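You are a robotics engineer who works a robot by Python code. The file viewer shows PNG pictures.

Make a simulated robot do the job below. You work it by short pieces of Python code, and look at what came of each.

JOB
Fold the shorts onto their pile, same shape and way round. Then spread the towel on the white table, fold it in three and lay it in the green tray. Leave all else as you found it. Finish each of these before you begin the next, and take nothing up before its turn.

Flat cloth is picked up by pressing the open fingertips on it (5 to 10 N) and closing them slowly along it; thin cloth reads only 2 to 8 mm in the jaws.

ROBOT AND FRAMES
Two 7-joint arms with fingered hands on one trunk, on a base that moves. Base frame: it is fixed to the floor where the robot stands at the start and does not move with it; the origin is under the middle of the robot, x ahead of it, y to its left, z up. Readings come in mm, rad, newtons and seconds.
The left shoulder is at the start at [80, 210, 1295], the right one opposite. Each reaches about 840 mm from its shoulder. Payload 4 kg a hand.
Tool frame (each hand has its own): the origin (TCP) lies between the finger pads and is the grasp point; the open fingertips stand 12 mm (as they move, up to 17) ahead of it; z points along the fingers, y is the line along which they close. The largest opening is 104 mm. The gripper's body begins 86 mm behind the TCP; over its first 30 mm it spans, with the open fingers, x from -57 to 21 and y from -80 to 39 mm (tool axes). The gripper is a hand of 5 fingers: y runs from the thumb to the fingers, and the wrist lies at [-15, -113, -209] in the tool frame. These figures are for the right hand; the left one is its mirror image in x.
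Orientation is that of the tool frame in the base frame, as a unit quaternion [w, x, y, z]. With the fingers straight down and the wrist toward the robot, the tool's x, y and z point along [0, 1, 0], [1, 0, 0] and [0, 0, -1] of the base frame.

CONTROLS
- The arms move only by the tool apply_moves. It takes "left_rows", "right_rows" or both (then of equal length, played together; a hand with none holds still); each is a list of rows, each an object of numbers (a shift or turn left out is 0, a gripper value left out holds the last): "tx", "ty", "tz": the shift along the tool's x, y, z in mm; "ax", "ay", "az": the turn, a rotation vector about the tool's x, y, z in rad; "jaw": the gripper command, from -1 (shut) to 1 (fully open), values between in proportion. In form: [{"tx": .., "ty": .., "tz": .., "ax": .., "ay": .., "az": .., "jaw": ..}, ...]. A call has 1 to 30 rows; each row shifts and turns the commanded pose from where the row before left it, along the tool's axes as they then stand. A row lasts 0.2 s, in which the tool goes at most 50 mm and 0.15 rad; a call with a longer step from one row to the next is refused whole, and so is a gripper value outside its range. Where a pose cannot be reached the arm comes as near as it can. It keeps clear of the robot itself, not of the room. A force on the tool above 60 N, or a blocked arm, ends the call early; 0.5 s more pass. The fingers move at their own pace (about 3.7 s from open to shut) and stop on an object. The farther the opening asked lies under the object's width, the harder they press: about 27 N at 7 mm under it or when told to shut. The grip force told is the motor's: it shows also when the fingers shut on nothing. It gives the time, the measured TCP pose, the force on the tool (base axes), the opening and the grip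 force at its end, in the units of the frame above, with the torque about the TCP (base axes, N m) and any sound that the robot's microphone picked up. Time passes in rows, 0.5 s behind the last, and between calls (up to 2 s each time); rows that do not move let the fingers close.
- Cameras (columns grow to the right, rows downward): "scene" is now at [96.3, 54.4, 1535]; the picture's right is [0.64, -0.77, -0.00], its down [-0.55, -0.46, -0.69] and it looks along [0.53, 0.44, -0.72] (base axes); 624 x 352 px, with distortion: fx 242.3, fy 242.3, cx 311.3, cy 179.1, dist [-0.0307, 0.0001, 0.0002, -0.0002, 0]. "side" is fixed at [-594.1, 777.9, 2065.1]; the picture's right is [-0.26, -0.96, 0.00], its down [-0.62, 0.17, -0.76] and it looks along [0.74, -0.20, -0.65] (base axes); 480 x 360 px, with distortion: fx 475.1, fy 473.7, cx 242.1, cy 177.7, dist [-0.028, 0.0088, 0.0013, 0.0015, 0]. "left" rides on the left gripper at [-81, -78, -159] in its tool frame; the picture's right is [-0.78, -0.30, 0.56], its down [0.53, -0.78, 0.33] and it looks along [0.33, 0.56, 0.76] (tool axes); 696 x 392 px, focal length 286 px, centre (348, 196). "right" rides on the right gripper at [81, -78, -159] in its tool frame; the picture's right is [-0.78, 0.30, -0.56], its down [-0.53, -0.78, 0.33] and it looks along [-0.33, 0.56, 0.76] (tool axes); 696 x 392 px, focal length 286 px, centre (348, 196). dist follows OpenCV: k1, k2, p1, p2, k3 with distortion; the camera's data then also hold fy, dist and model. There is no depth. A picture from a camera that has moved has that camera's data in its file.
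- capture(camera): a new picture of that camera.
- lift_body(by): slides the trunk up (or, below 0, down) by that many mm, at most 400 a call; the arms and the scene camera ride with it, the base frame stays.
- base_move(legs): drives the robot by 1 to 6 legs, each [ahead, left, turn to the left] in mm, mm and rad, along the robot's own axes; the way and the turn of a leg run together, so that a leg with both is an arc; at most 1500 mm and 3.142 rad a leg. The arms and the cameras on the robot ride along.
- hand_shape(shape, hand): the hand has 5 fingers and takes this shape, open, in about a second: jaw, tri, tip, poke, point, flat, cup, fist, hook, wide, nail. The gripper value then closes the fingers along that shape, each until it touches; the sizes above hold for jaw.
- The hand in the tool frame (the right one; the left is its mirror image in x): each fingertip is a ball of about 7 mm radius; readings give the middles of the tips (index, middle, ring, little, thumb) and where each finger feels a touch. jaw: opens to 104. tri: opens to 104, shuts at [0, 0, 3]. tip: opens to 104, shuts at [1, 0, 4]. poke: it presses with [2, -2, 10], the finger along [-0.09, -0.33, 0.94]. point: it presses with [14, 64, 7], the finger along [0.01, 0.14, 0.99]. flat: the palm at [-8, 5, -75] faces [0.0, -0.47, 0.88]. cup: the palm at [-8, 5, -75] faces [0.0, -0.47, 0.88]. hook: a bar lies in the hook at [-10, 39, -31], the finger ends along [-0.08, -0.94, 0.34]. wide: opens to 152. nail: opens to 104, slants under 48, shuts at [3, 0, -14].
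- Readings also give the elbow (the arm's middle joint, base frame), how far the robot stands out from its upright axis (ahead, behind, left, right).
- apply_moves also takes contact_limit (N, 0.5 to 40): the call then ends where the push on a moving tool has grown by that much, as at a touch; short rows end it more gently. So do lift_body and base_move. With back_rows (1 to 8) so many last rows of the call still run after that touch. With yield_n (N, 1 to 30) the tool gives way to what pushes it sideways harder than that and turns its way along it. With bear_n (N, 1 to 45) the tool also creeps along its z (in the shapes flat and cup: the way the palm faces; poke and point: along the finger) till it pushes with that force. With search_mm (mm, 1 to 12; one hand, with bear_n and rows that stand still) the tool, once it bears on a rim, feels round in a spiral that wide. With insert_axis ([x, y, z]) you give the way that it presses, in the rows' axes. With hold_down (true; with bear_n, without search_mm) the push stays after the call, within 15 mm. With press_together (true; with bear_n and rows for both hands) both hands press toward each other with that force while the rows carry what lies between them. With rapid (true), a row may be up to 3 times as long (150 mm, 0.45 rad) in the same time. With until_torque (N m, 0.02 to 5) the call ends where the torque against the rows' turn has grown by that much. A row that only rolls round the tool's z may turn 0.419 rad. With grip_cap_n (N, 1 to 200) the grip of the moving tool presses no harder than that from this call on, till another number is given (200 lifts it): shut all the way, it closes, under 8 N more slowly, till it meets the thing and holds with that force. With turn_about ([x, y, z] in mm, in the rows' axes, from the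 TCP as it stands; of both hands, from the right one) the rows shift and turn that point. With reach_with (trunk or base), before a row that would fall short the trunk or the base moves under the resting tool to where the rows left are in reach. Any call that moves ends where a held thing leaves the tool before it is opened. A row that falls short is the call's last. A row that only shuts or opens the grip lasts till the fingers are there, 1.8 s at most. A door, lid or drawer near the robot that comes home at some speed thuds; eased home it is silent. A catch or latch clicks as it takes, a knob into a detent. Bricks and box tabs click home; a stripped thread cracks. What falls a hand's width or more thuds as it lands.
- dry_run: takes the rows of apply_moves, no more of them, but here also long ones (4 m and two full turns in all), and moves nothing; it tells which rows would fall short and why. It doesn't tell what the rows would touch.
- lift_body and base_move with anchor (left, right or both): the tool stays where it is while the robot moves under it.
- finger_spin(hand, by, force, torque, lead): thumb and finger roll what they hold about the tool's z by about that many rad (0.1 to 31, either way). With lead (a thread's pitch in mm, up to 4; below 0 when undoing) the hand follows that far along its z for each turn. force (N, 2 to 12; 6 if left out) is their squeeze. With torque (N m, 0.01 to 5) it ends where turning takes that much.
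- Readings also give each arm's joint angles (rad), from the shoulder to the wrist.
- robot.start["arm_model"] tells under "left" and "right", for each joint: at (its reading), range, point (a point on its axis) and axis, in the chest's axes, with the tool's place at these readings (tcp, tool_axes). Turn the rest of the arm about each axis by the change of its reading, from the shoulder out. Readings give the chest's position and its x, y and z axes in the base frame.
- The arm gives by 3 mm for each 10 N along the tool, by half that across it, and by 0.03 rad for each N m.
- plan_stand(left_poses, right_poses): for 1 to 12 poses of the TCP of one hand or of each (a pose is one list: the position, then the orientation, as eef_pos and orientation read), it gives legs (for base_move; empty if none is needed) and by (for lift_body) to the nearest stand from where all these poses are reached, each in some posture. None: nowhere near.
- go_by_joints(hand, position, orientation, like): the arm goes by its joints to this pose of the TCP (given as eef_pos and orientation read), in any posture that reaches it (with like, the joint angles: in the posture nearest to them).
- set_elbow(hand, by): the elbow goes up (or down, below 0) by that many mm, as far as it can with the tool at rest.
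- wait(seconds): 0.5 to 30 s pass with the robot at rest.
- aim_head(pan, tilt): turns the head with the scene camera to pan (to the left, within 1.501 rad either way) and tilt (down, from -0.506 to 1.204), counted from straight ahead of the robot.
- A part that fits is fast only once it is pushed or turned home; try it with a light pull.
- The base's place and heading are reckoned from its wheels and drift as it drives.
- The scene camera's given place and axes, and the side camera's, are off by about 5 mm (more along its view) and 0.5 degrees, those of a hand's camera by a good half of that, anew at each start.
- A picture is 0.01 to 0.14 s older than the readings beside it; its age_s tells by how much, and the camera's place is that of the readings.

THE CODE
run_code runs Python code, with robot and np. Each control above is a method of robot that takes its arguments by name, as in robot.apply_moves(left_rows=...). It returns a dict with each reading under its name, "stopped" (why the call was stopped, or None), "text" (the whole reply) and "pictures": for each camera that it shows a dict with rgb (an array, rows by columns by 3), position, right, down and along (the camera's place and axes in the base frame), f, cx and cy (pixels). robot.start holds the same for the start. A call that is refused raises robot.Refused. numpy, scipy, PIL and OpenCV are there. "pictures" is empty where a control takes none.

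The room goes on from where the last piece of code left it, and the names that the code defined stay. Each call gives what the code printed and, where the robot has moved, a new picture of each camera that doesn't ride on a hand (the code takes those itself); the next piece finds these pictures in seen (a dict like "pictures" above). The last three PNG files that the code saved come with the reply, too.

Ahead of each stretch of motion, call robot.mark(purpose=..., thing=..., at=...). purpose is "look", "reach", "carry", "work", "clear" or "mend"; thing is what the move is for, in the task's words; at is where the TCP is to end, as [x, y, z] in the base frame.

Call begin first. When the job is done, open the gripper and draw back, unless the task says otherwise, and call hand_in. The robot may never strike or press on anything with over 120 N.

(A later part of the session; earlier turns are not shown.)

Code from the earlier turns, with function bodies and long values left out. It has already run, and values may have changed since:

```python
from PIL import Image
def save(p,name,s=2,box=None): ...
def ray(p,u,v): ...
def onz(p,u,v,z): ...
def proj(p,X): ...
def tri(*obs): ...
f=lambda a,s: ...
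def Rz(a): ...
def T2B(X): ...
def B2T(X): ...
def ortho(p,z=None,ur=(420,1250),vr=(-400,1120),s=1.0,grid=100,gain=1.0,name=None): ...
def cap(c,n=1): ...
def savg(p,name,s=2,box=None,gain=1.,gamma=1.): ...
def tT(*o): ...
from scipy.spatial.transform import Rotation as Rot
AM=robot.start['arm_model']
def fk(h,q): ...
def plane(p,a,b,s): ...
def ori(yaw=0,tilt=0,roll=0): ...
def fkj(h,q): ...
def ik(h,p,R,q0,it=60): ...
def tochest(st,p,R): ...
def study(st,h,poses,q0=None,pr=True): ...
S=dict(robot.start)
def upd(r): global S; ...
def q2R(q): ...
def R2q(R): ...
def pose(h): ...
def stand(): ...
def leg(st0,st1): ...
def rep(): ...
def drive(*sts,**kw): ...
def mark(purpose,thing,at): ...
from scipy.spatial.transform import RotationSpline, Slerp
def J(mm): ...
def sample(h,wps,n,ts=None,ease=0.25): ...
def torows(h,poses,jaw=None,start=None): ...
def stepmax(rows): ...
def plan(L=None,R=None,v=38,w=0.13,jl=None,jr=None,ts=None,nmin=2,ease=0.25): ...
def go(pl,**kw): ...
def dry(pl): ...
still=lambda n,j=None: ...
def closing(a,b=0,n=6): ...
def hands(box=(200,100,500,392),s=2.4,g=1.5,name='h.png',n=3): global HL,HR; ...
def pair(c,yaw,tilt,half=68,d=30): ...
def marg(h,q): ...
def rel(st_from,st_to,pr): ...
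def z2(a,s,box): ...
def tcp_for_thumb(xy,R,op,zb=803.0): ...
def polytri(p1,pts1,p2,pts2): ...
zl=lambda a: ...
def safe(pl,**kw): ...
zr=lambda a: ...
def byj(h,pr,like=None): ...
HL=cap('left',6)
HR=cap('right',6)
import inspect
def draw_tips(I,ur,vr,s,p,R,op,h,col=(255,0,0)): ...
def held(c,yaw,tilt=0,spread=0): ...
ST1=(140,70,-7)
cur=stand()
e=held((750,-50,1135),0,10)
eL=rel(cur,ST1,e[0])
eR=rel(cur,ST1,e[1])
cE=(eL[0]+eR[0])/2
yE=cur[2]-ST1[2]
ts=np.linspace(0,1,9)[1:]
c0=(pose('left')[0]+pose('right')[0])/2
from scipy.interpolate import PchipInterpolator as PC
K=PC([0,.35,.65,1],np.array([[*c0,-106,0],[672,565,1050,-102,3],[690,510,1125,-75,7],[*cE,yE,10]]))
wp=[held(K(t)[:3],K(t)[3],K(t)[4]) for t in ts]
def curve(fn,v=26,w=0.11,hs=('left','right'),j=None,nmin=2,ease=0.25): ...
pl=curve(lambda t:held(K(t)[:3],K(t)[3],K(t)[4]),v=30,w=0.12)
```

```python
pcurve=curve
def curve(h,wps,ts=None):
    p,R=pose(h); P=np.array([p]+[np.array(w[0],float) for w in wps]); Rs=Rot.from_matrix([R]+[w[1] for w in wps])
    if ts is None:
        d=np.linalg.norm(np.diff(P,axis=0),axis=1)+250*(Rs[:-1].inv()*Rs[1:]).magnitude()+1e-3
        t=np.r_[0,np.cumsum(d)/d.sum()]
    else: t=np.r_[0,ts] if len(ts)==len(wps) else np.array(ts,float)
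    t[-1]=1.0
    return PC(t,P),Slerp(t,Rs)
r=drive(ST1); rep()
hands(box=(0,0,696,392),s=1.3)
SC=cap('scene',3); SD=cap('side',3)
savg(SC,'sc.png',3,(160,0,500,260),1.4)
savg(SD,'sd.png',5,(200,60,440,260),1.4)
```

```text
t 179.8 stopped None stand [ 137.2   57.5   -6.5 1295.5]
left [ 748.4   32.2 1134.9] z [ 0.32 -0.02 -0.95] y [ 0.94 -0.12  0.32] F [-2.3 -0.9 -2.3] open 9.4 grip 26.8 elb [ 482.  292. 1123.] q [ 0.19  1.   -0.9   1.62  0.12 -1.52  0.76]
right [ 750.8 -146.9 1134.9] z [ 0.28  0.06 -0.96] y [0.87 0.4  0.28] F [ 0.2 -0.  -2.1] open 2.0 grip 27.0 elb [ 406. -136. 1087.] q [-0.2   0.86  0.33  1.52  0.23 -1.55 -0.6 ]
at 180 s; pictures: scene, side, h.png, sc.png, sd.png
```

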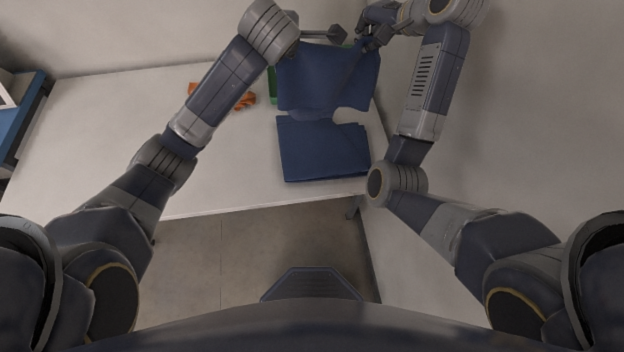

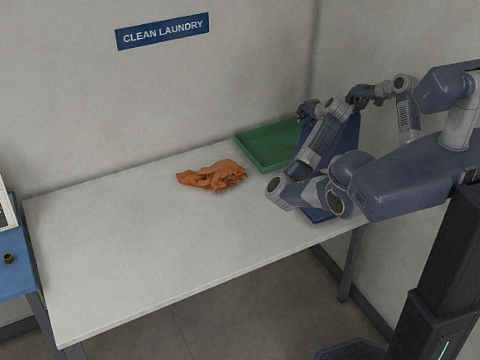

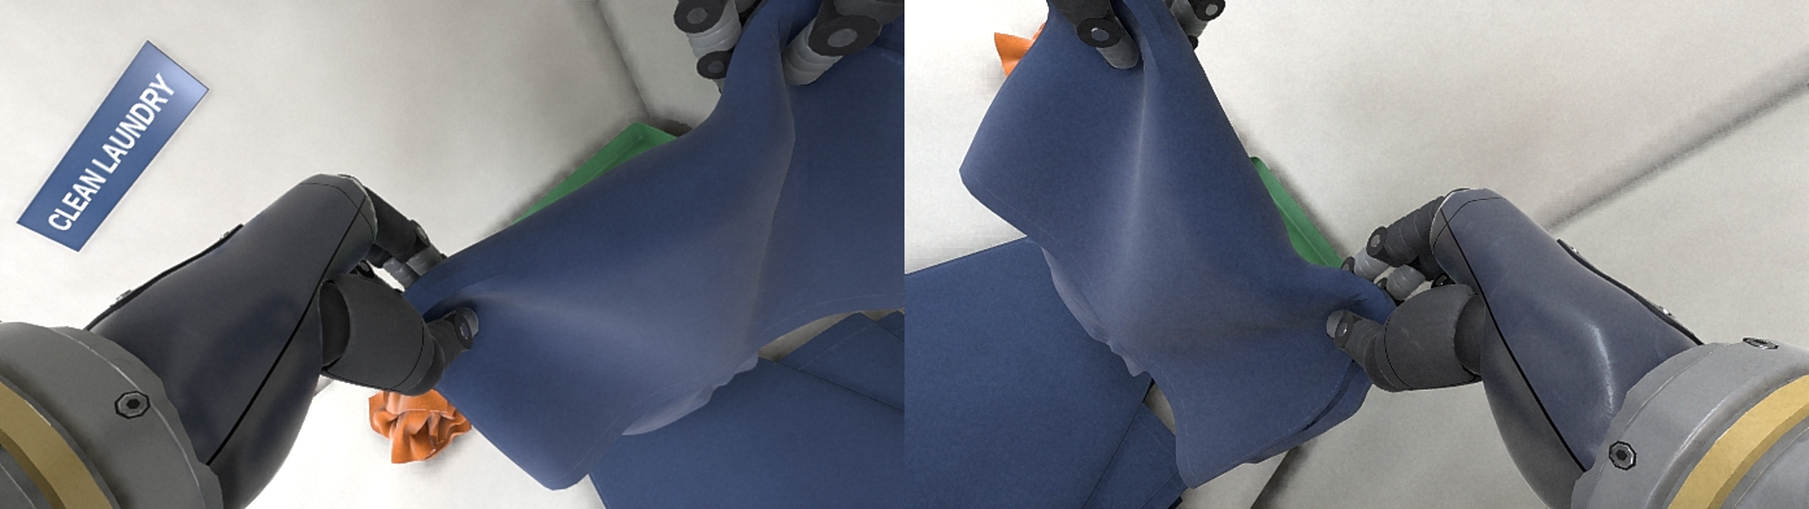

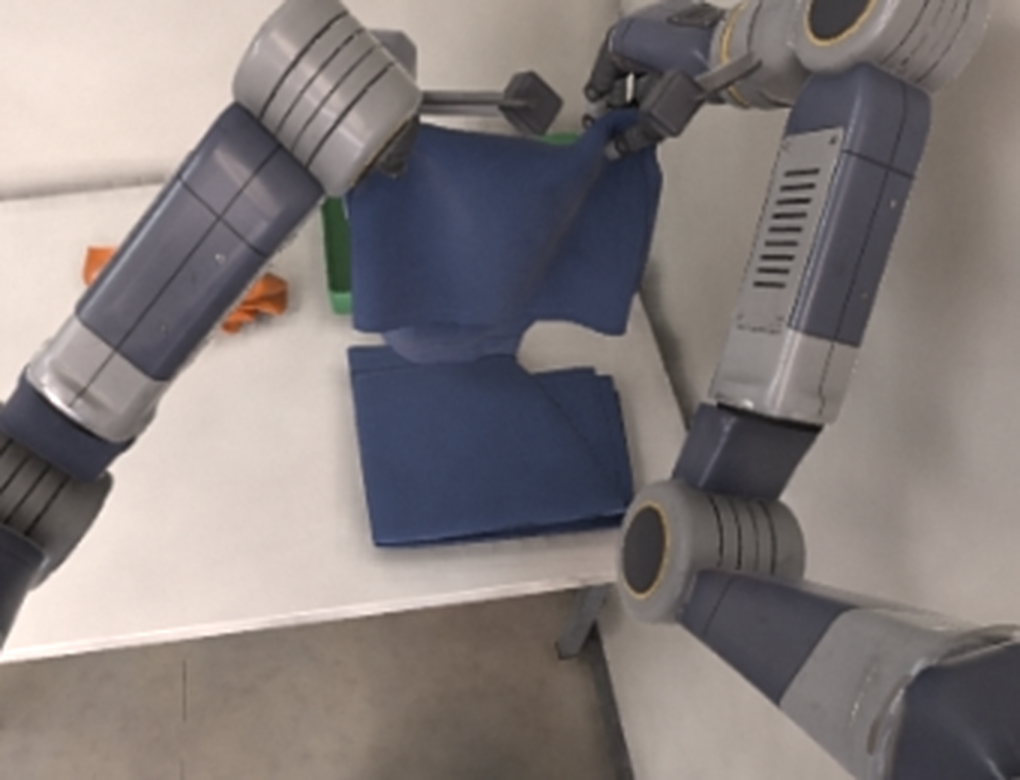

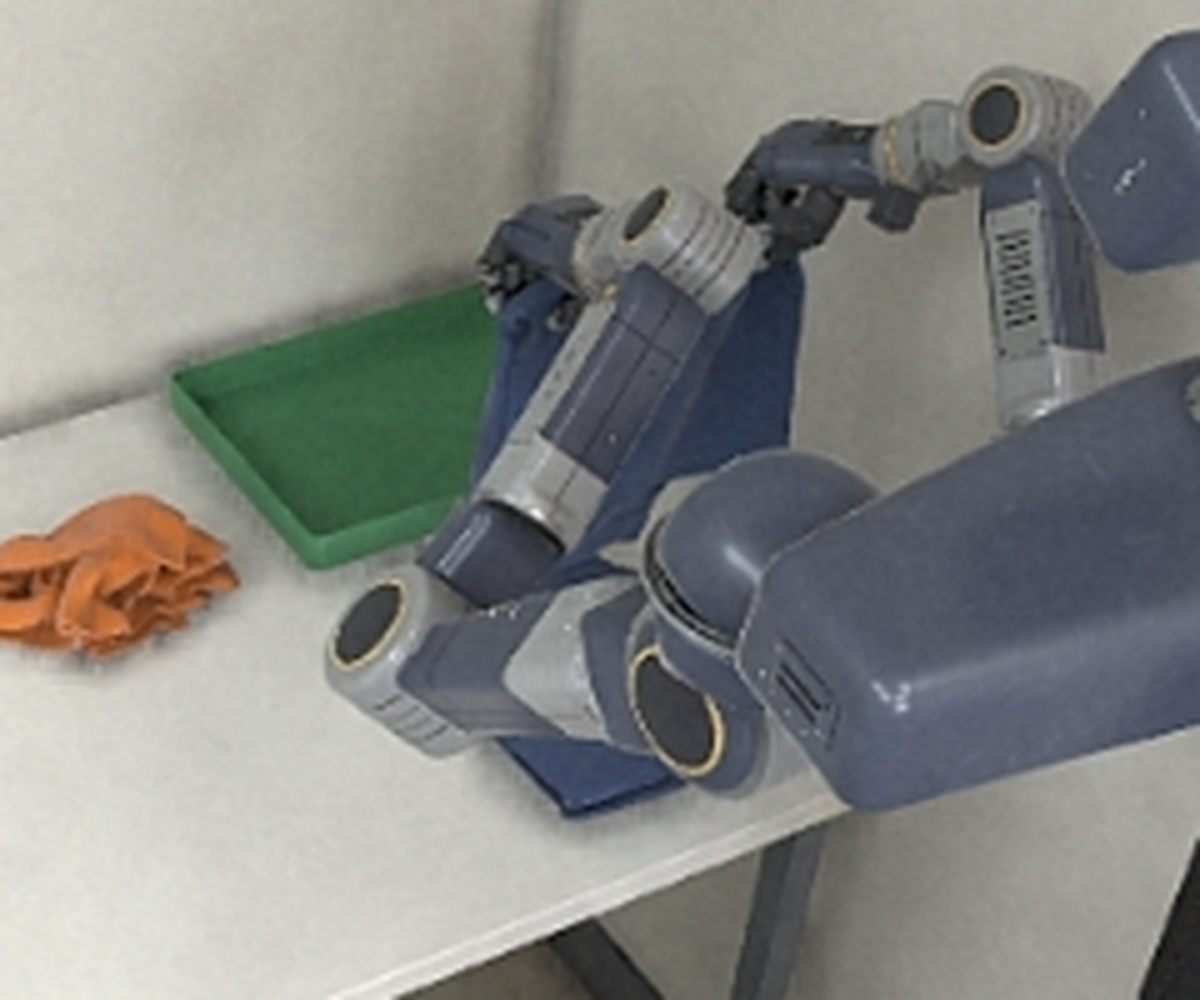

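```python
print(S['right_fingertips'],S['left_fingertips'])
ur=(450,950);vr=(-330,200);s=1.15
A=ortho(SC,825,ur,vr,s,50,1.8);B=ortho(HL,825,ur,vr,s,50,1.6);C=ortho(HR,825,ur,vr,s,50,1.6)
Image.fromarray(np.hstack([np.array(A),np.array(B),np.array(C)])).save('o.png')
savg(HR,'hr.png',3.2,(0,60,420,392),1.8)
savg(HL,'hl.png',3.2,(276,60,696,392),1.8)
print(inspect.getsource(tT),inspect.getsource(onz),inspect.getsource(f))
```

```text
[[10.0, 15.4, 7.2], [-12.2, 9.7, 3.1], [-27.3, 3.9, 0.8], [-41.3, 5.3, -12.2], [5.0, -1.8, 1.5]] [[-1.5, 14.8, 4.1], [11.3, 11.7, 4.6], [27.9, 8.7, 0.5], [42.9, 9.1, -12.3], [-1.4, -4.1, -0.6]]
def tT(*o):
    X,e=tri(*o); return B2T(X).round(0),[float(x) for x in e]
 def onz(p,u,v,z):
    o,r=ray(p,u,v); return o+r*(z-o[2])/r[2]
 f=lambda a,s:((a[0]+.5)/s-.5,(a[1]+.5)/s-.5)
at 180 s; pictures: o.png, hr.png, hl.png
```

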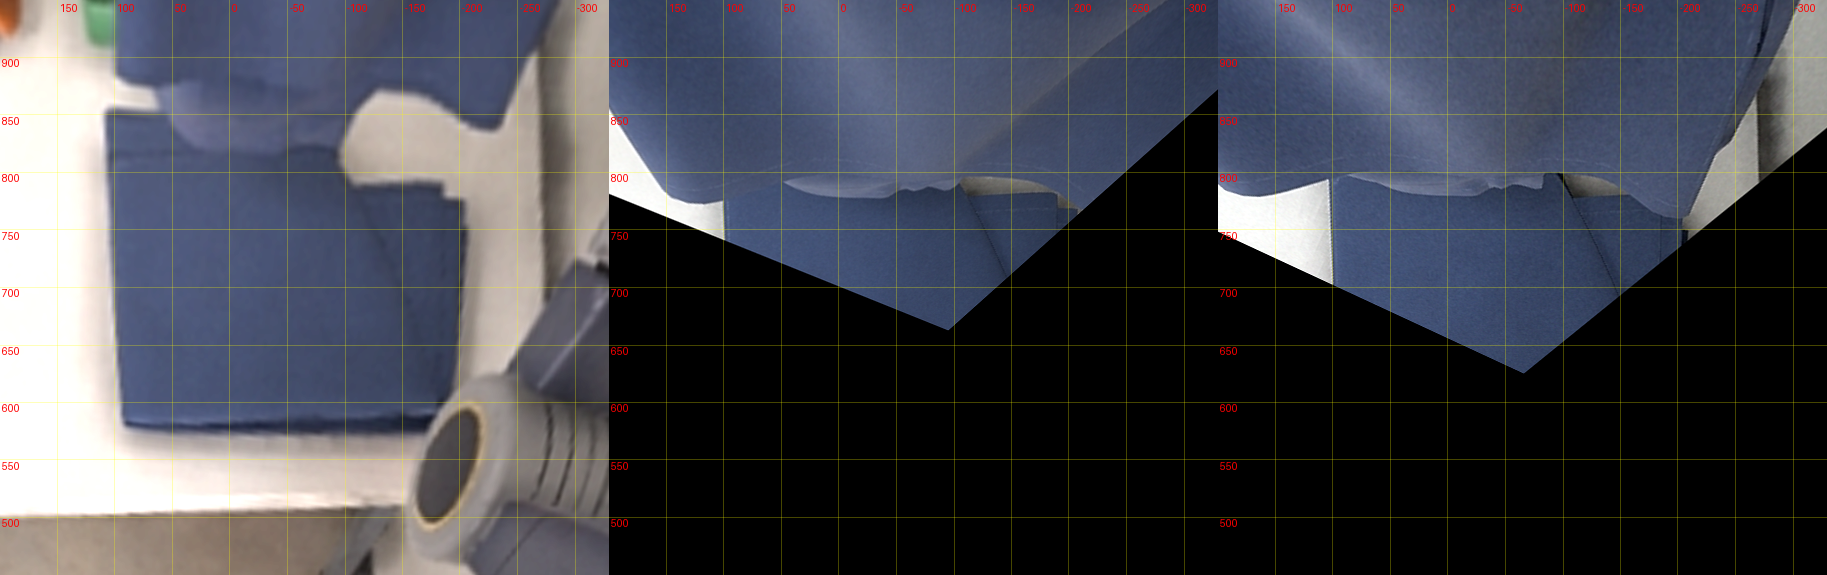

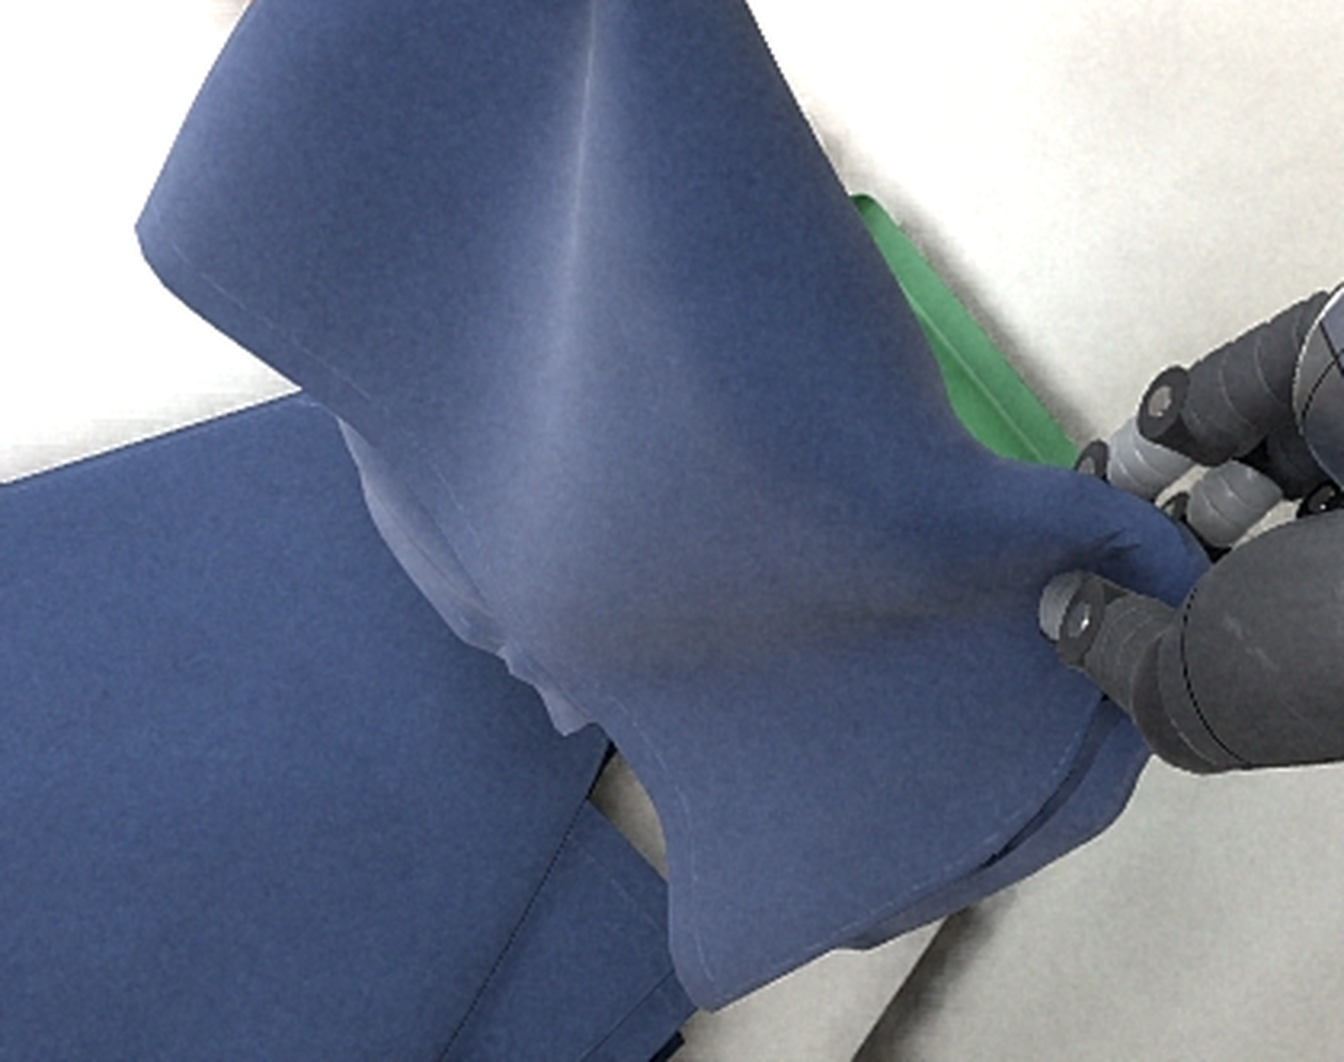

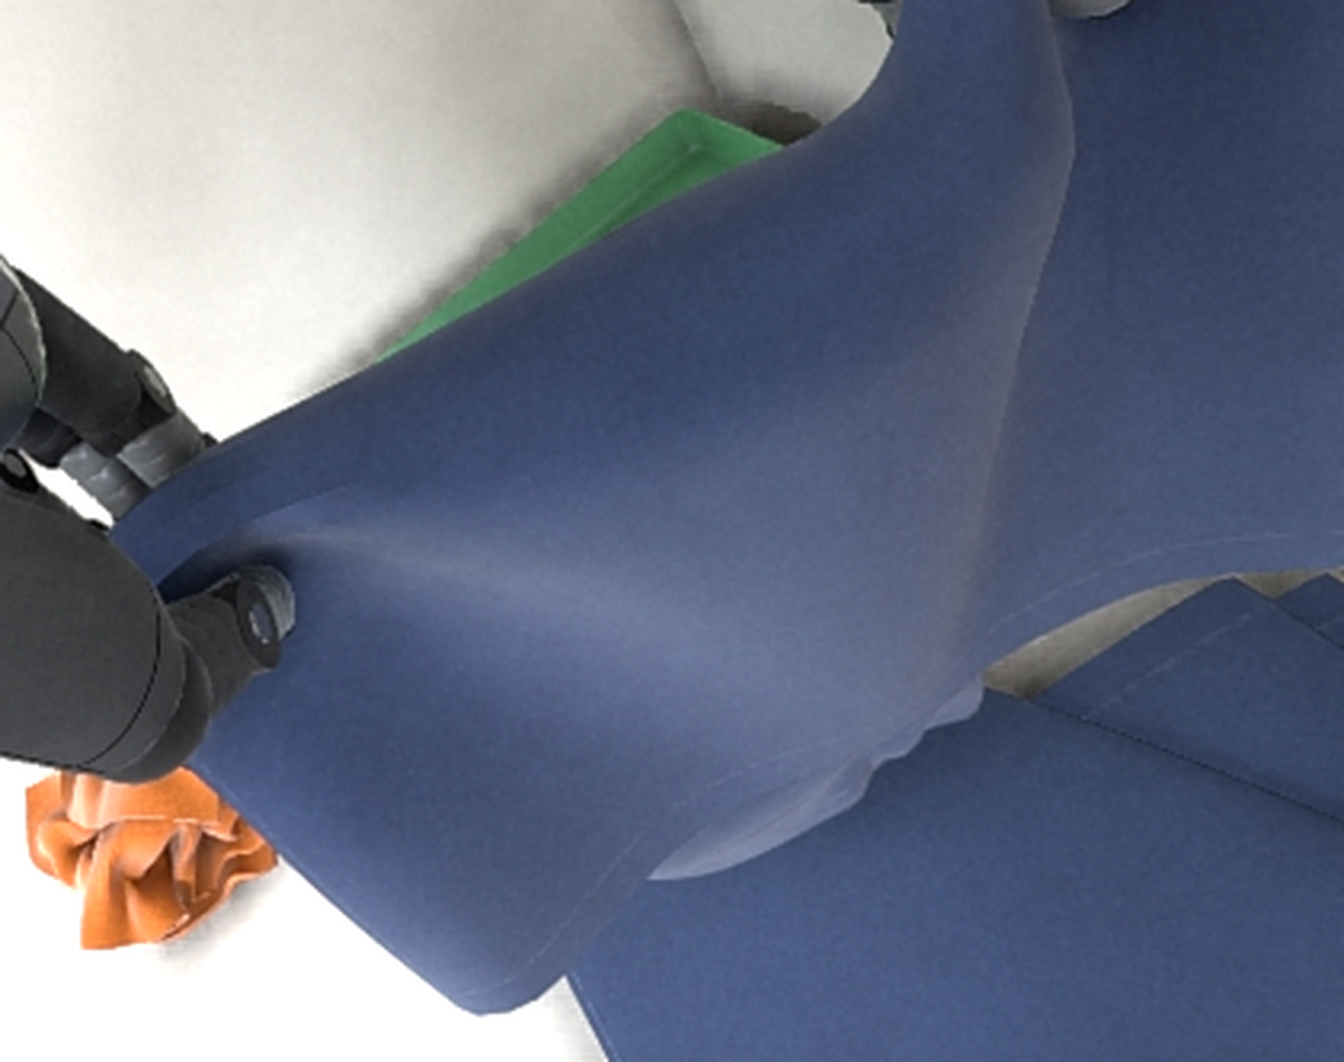

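```python
def px(a,s,o): return ((a[0]+.5)/s-.5+o[0],(a[1]+.5)/s-.5+o[1])
hr=lambda *a:(HR,*px(a,3.2,(0,60))); hl=lambda *a:(HL,*px(a,3.2,(276,60))); sc=lambda *a:(SC,*px(a,3,(160,0)))
print('hem outer',tT(hr(708,1010),sc(625,332)))
print('hem inner',tT(hr(140,235),hl(480,1015),sc(355,330)))
print('waist outer',tT(hr(568,735),hl(980,700),sc(517,352)))
print('waist bulge',tT(hr(470,643),hl(860,797),sc(475,360)))
print('waist left',tT(hr(365,490),hl(660,879),sc(410,360)))
print('pile hem corner',tT(hl(1235,577),sc(593,367)))
print('pile crossing',tT(hl(1028,697),hr(588,800),sc(530,373)))
```

```text
hem outer (array([ 708., -175.,  975.]), [0.3, 0.3])
hem inner (array([720.,  80., 988.]), [3.7, 4.3, 7.9])
waist outer (array([757., -86., 900.]), [2.0, 2.9, 4.6])
waist bulge (array([753., -39., 897.]), [2.1, 2.5, 4.5])
waist left (array([763.,  31., 891.]), [4.8, 0.9, 5.4])
pile hem corner (array([ 771., -179.,  850.]), [2.2, 2.2])
pile crossing (array([ 772., -107.,  844.]), [1.8, 2.9, 4.2])
at 180 s; pictures: none, as the robot has not moved
```

```python
st=stand(); print(st)
VC=-46; YP=1.6
def laypose(u,z,tilt): return held((u,VC+(u-600)*0.028,z),YP,tilt)
for T in ((30,30,30,28,24),):
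    path=[laypose(820,1095,T[0]),laypose(745,985,T[1]),laypose(680,925,T[2]),laypose(630,880,T[3]),laypose(602,852,T[4])]
    for k,h in enumerate(('left','right')):
        study((*st[:3],1296),h,[p[k] for p in path],np.array(S[h+'_joint angles']),True)
print(AM['left']['range'] if 'range' in AM['left'] else AM['left'].keys())
```

```text
[ 137.19694595   57.49259101   -6.45583049 1295.5       ]
l [ 817.   51. 1095.] err 0.0 [ 0.29  0.81 -1.02  1.47 -0.32 -1.02  0.94] elb [ 442.  311. 1083.]
l [742.  49. 985.] err 0.0 [ 0.42  0.43 -1.17  1.54 -0.72 -0.9   1.11] elb [ 345.  310. 1021.]
l [677.  47. 925.] err 0.0 [ 0.63  0.07 -1.27  1.56 -1.1  -0.73  1.19] elb [243. 281. 997.]
l [627.  46. 880.] err 0.0 [ 0.68 -0.27 -1.09  1.54 -1.47 -0.48  1.28] elb [ 155.  224. 1009.]
l [599.  45. 852.] err 0.0 [ 0.61 -0.33 -1.    1.52 -1.49 -0.46  1.29] elb [ 135.  219. 1016.]
r [ 823. -131. 1095.] err 0.0 [-0.23  0.71  0.36  1.34  0.47 -0.94 -0.88] elb [ 370. -132. 1057.]
r [ 748. -133.  985.] err 0.0 [-0.28  0.33  0.39  1.49  0.7  -0.76 -1.05] elb [ 268. -140. 1006.]
r [ 683. -134.  925.] err 0.0 [-0.31  0.06  0.39  1.56  0.92 -0.62 -1.21] elb [ 190. -153.  995.]
r [ 633. -136.  880.] err 0.0 [-0.33 -0.11  0.38  1.58  1.09 -0.54 -1.35] elb [ 140. -165. 1000.]
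r [ 605. -137.  852.] err 0.0 [-0.34 -0.18  0.37  1.58  1.08 -0.53 -1.32] elb [ 121. -170. 1004.]
[[-1.8675, 1.8675], [-1.15192, 2.16421], [-2.56563, 2.56563], [0.03491, 2.56563], [-2.86234, 2.86234], [-2.00713, 2.00713], [-3.00197, 3.00197]]
at 180 s; pictures: none, as the robot has not moved
```

```python
mark('carry','shorts',(605,-137,852))
a=laypose(815,1095,28)
pl=plan(L=[a[0]],R=[a[1]],v=14,w=0.06)
r=safe(pl); rep()
hands(box=(0,0,696,392),s=1.3)
SC=cap('scene',3); SD=cap('side',3)
savg(SC,'sc.png',3,(160,0,500,260),1.4)
savg(SD,'sd.png',5,(200,60,440,260),1.4)
```

```text
t 182.7 stopped None stand [ 137.2   57.4   -6.5 1295.5]
left [ 812.6   51.9 1095.7] z [ 0.59 -0.   -0.81] y [ 0.8  -0.11  0.59] F [-2.9  0.8 -2.3] open 9.4 grip 26.8 elb [ 445.  312. 1084.] q [ 0.3   0.82 -1.02  1.51 -0.27 -1.08  0.9 ]
right [ 817.5 -129.8 1094.7] z [ 0.57  0.07 -0.82] y [0.73 0.41 0.54] F [-0.3  1.8 -1.4] open 2.0 grip 27.1 elb [ 370. -132. 1056.] q [-0.23  0.71  0.35  1.38  0.44 -1.   -0.84]
at 184 s; pictures: scene, side, h.png, sc.png, sd.png
```

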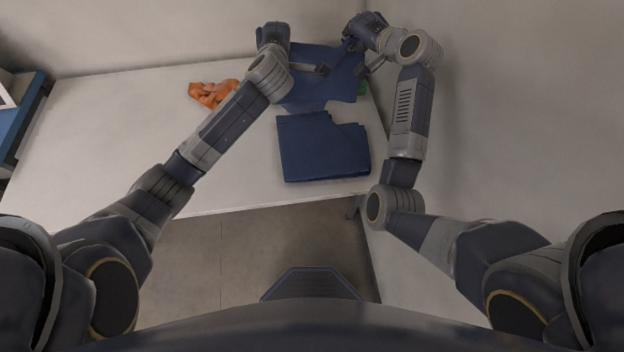

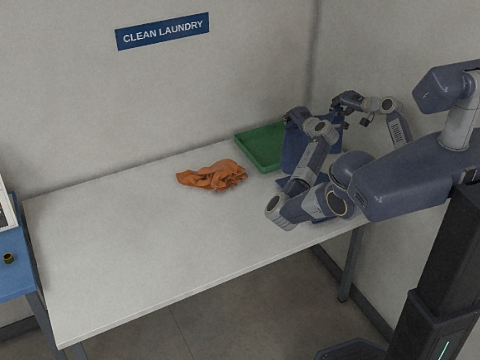

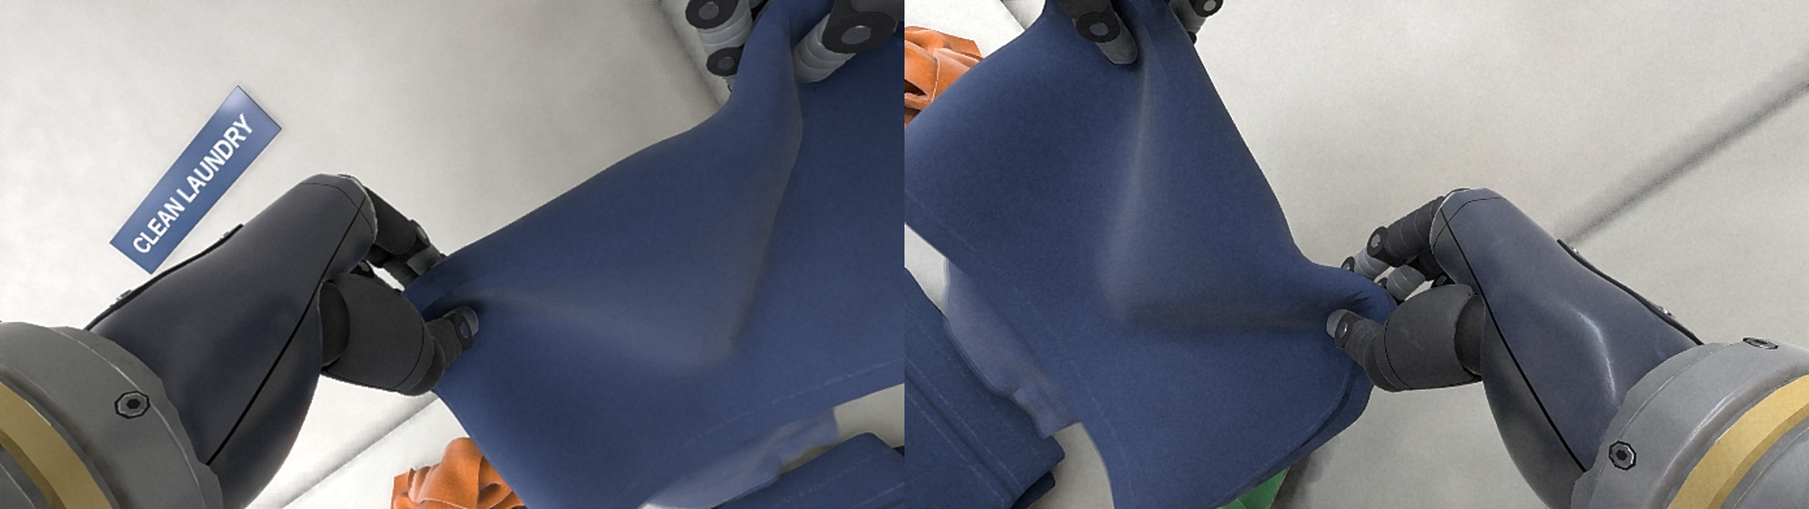

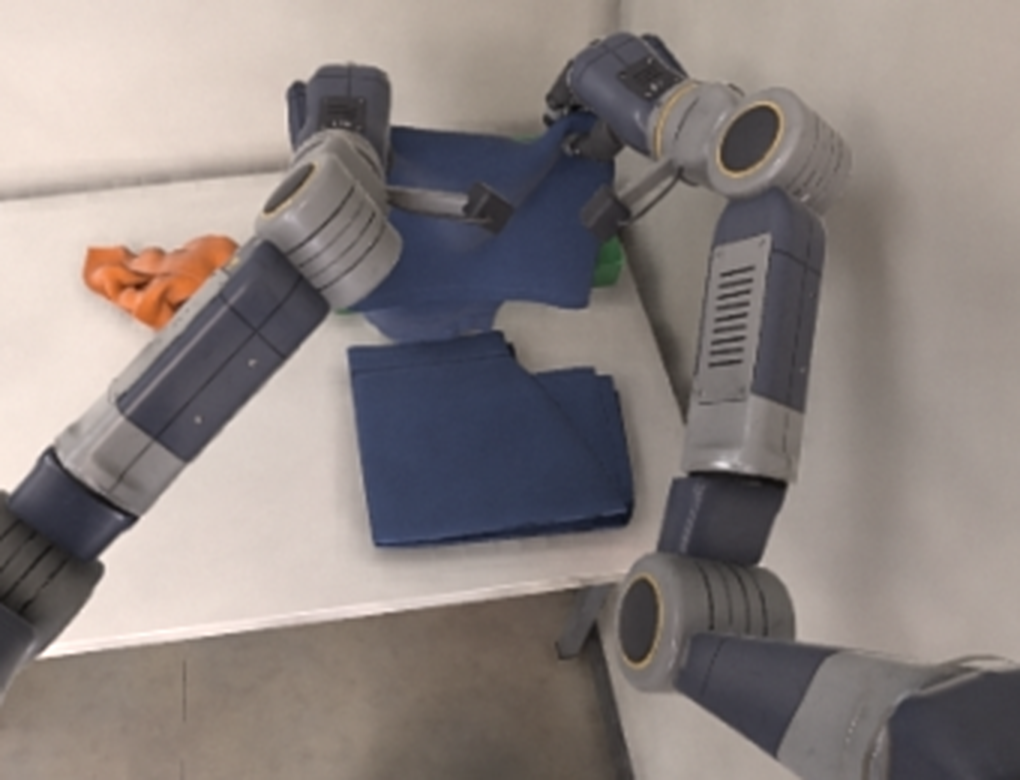

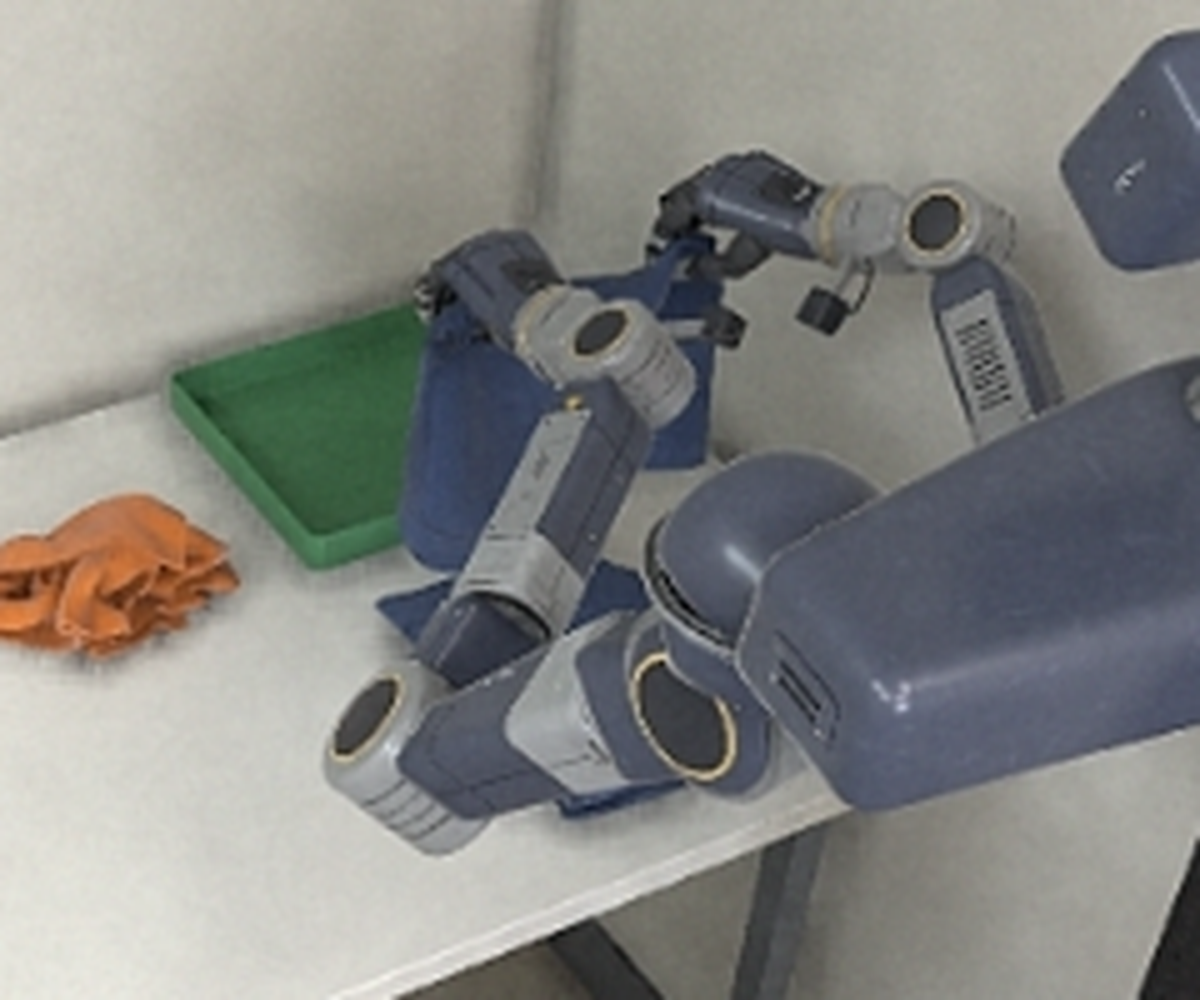

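```python
h2l=lambda x,y:(HL,*px((x,y),1.3,(0,0))); h2r=lambda x,y:(HR,*px((x-905,y),1.3,(0,0)))
print('waist outer',tT(h2l(835,440),h2r(1046,437)))
print('waist notch',tT(h2l(783,470),h2r(1000,395)))
print('pile waist corner',tT(h2l(868,433),h2r(1064,455)))
print('pile waist corner sc',tT(h2l(868,433),h2r(1064,455),sc(500,332)))
for nm,q in (('farL',(348,348)),('farR',(500,332)),('nearL',(374,543)),('nearR',(632,513))):
    print(nm,B2T(onz(*sc(*q),828)).round())
savg(HR,'hr.png',3.2,(0,60,420,392),1.8)
savg(HL,'hl.png',3.2,(276,60,696,392),1.8)
```

```text
waist outer (array([837., -67., 845.]), [3.0, 3.0])
waist notch (array([820., -28., 866.]), [4.1, 4.1])
pile waist corner (array([837., -85., 841.]), [0.4, 0.4])
pile waist corner sc (array([836., -82., 845.]), [2.3, 3.4, 5.6])
farL [851. 107. 828.]
farR [855. -81. 828.]
nearL [582.  92. 828.]
nearR [ 586. -186.  828.]
at 184 s; pictures: hr.png, hl.png
```

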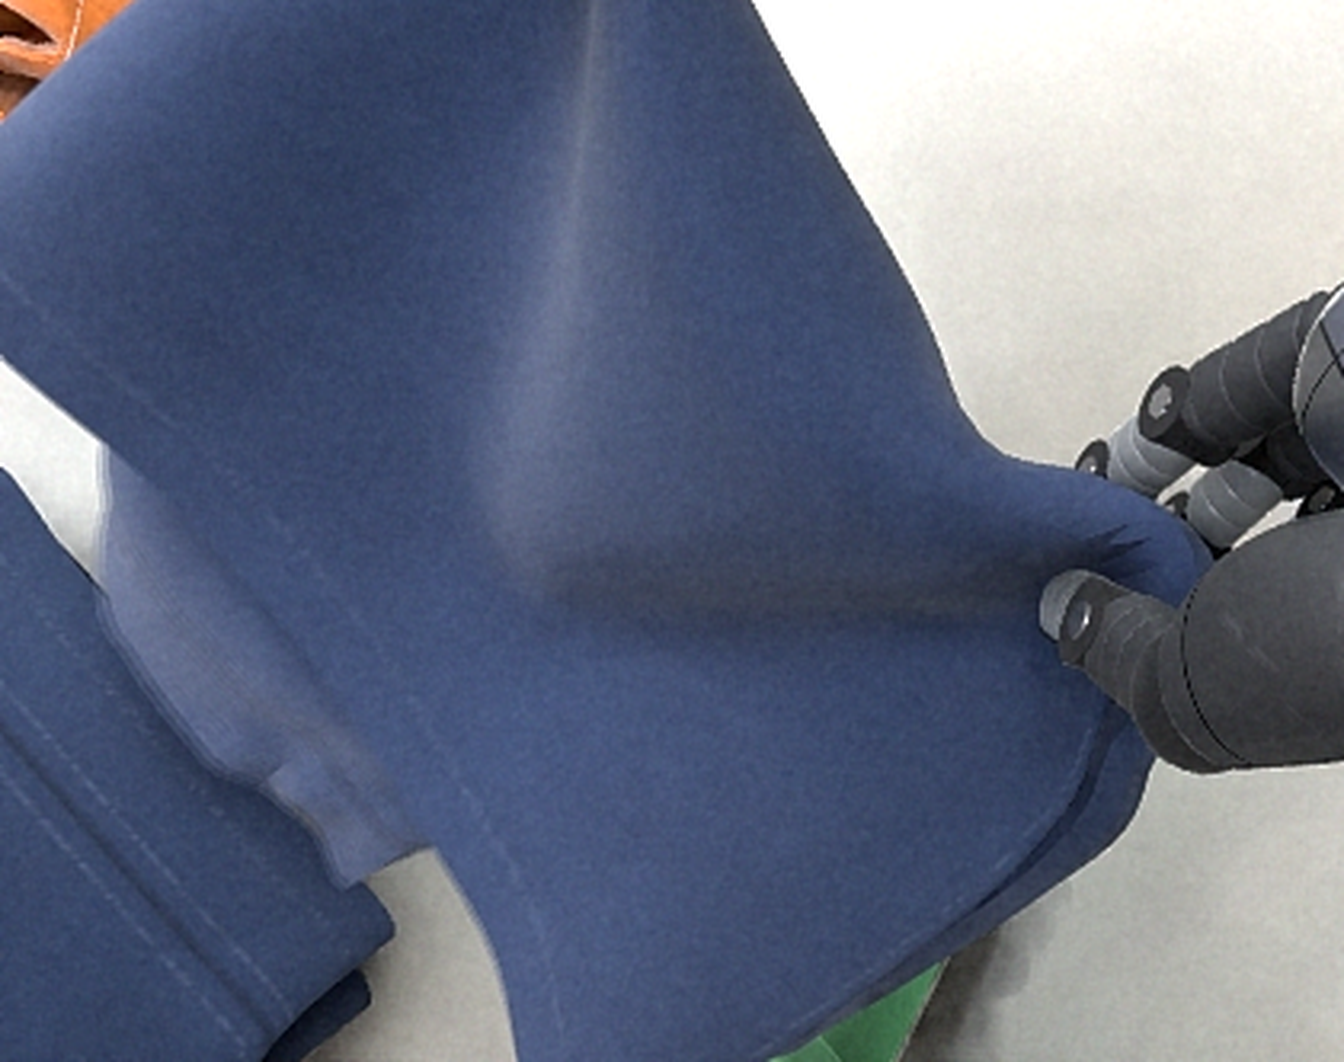

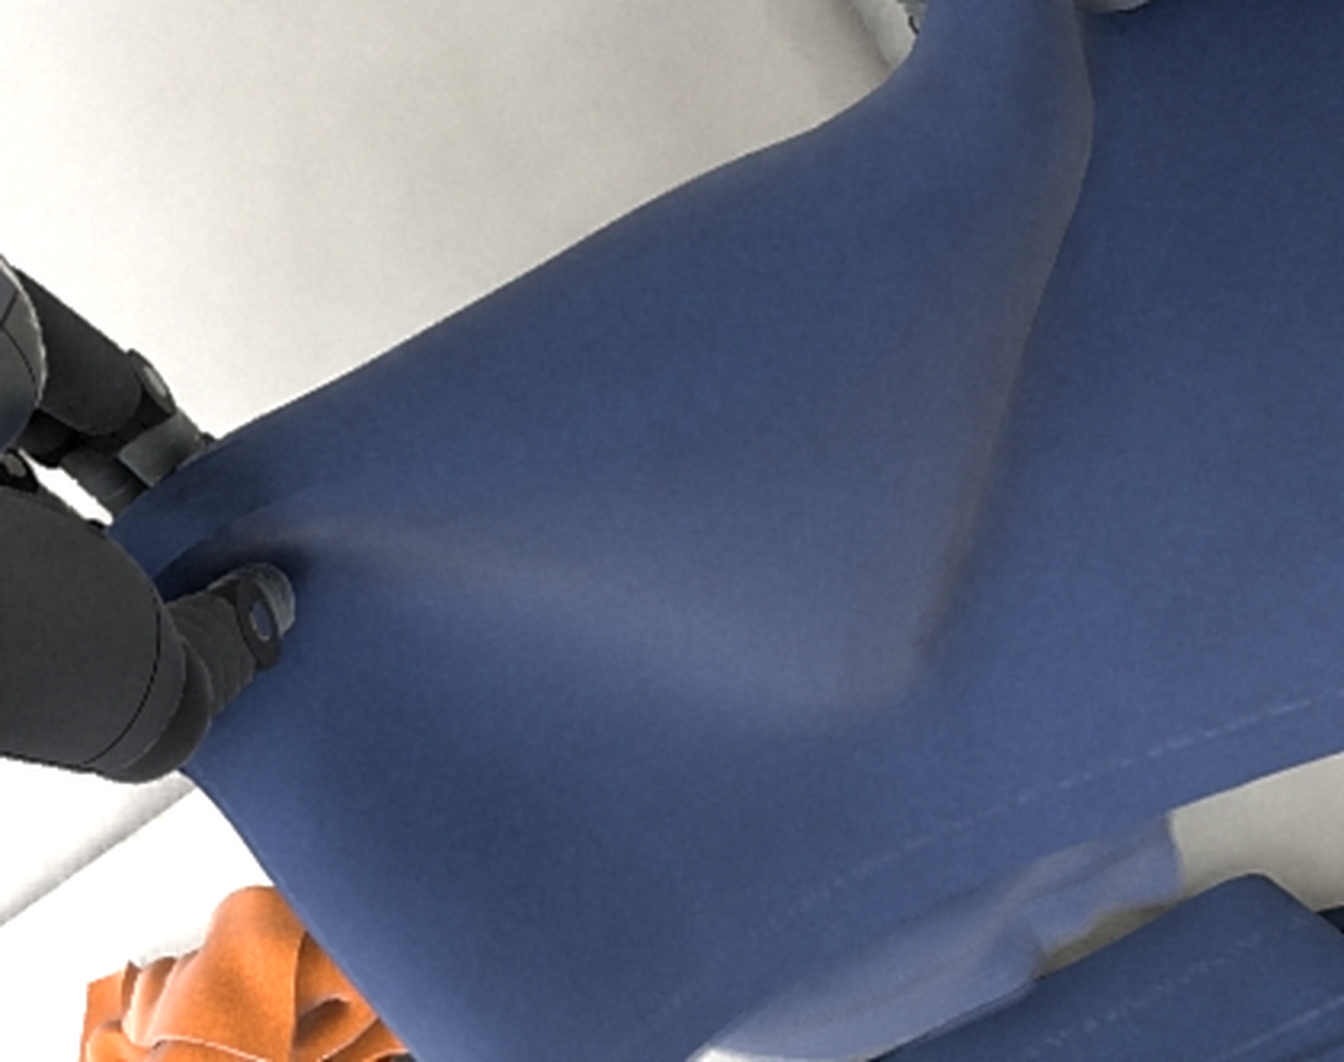

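```python
VC=-47
W=[laypose(803,1080,29),laypose(771,1042,30),laypose(738,996,30)]
pl=plan(L=[w[0] for w in W],R=[w[1] for w in W],v=14,w=0.06)
r=safe(pl); rep()
hands(box=(0,0,696,392),s=1.3)
SC=cap('scene',3); SD=cap('side',3)
savg(SC,'sc.png',4,(220,0,460,220),1.6)
savg(SD,'sd.png',7,(240,100,400,240),1.6)
```

```text
t 186.6 stopped None stand [ 137.3   57.4   -6.5 1295.7]
left [735.5  47.1 996.2] z [ 0.62 -0.01 -0.78] y [ 0.78 -0.1   0.62] F [-1.7 -0.3 -0.3] open 9.4 grip 27.1 elb [ 348.  314. 1022.] q [ 0.45  0.44 -1.22  1.6  -0.7  -0.96  1.1 ]
right [ 739.9 -133.7  996.4] z [ 0.59  0.07 -0.8 ] y [0.71 0.42 0.56] F [-0.5  1.5 -0.1] open 2.0 grip 26.9 elb [ 263. -142. 1004.] q [-0.27  0.31  0.37  1.56  0.67 -0.8  -1.  ]
at 187 s; pictures: scene, side, h.png, sc.png, sd.png
```

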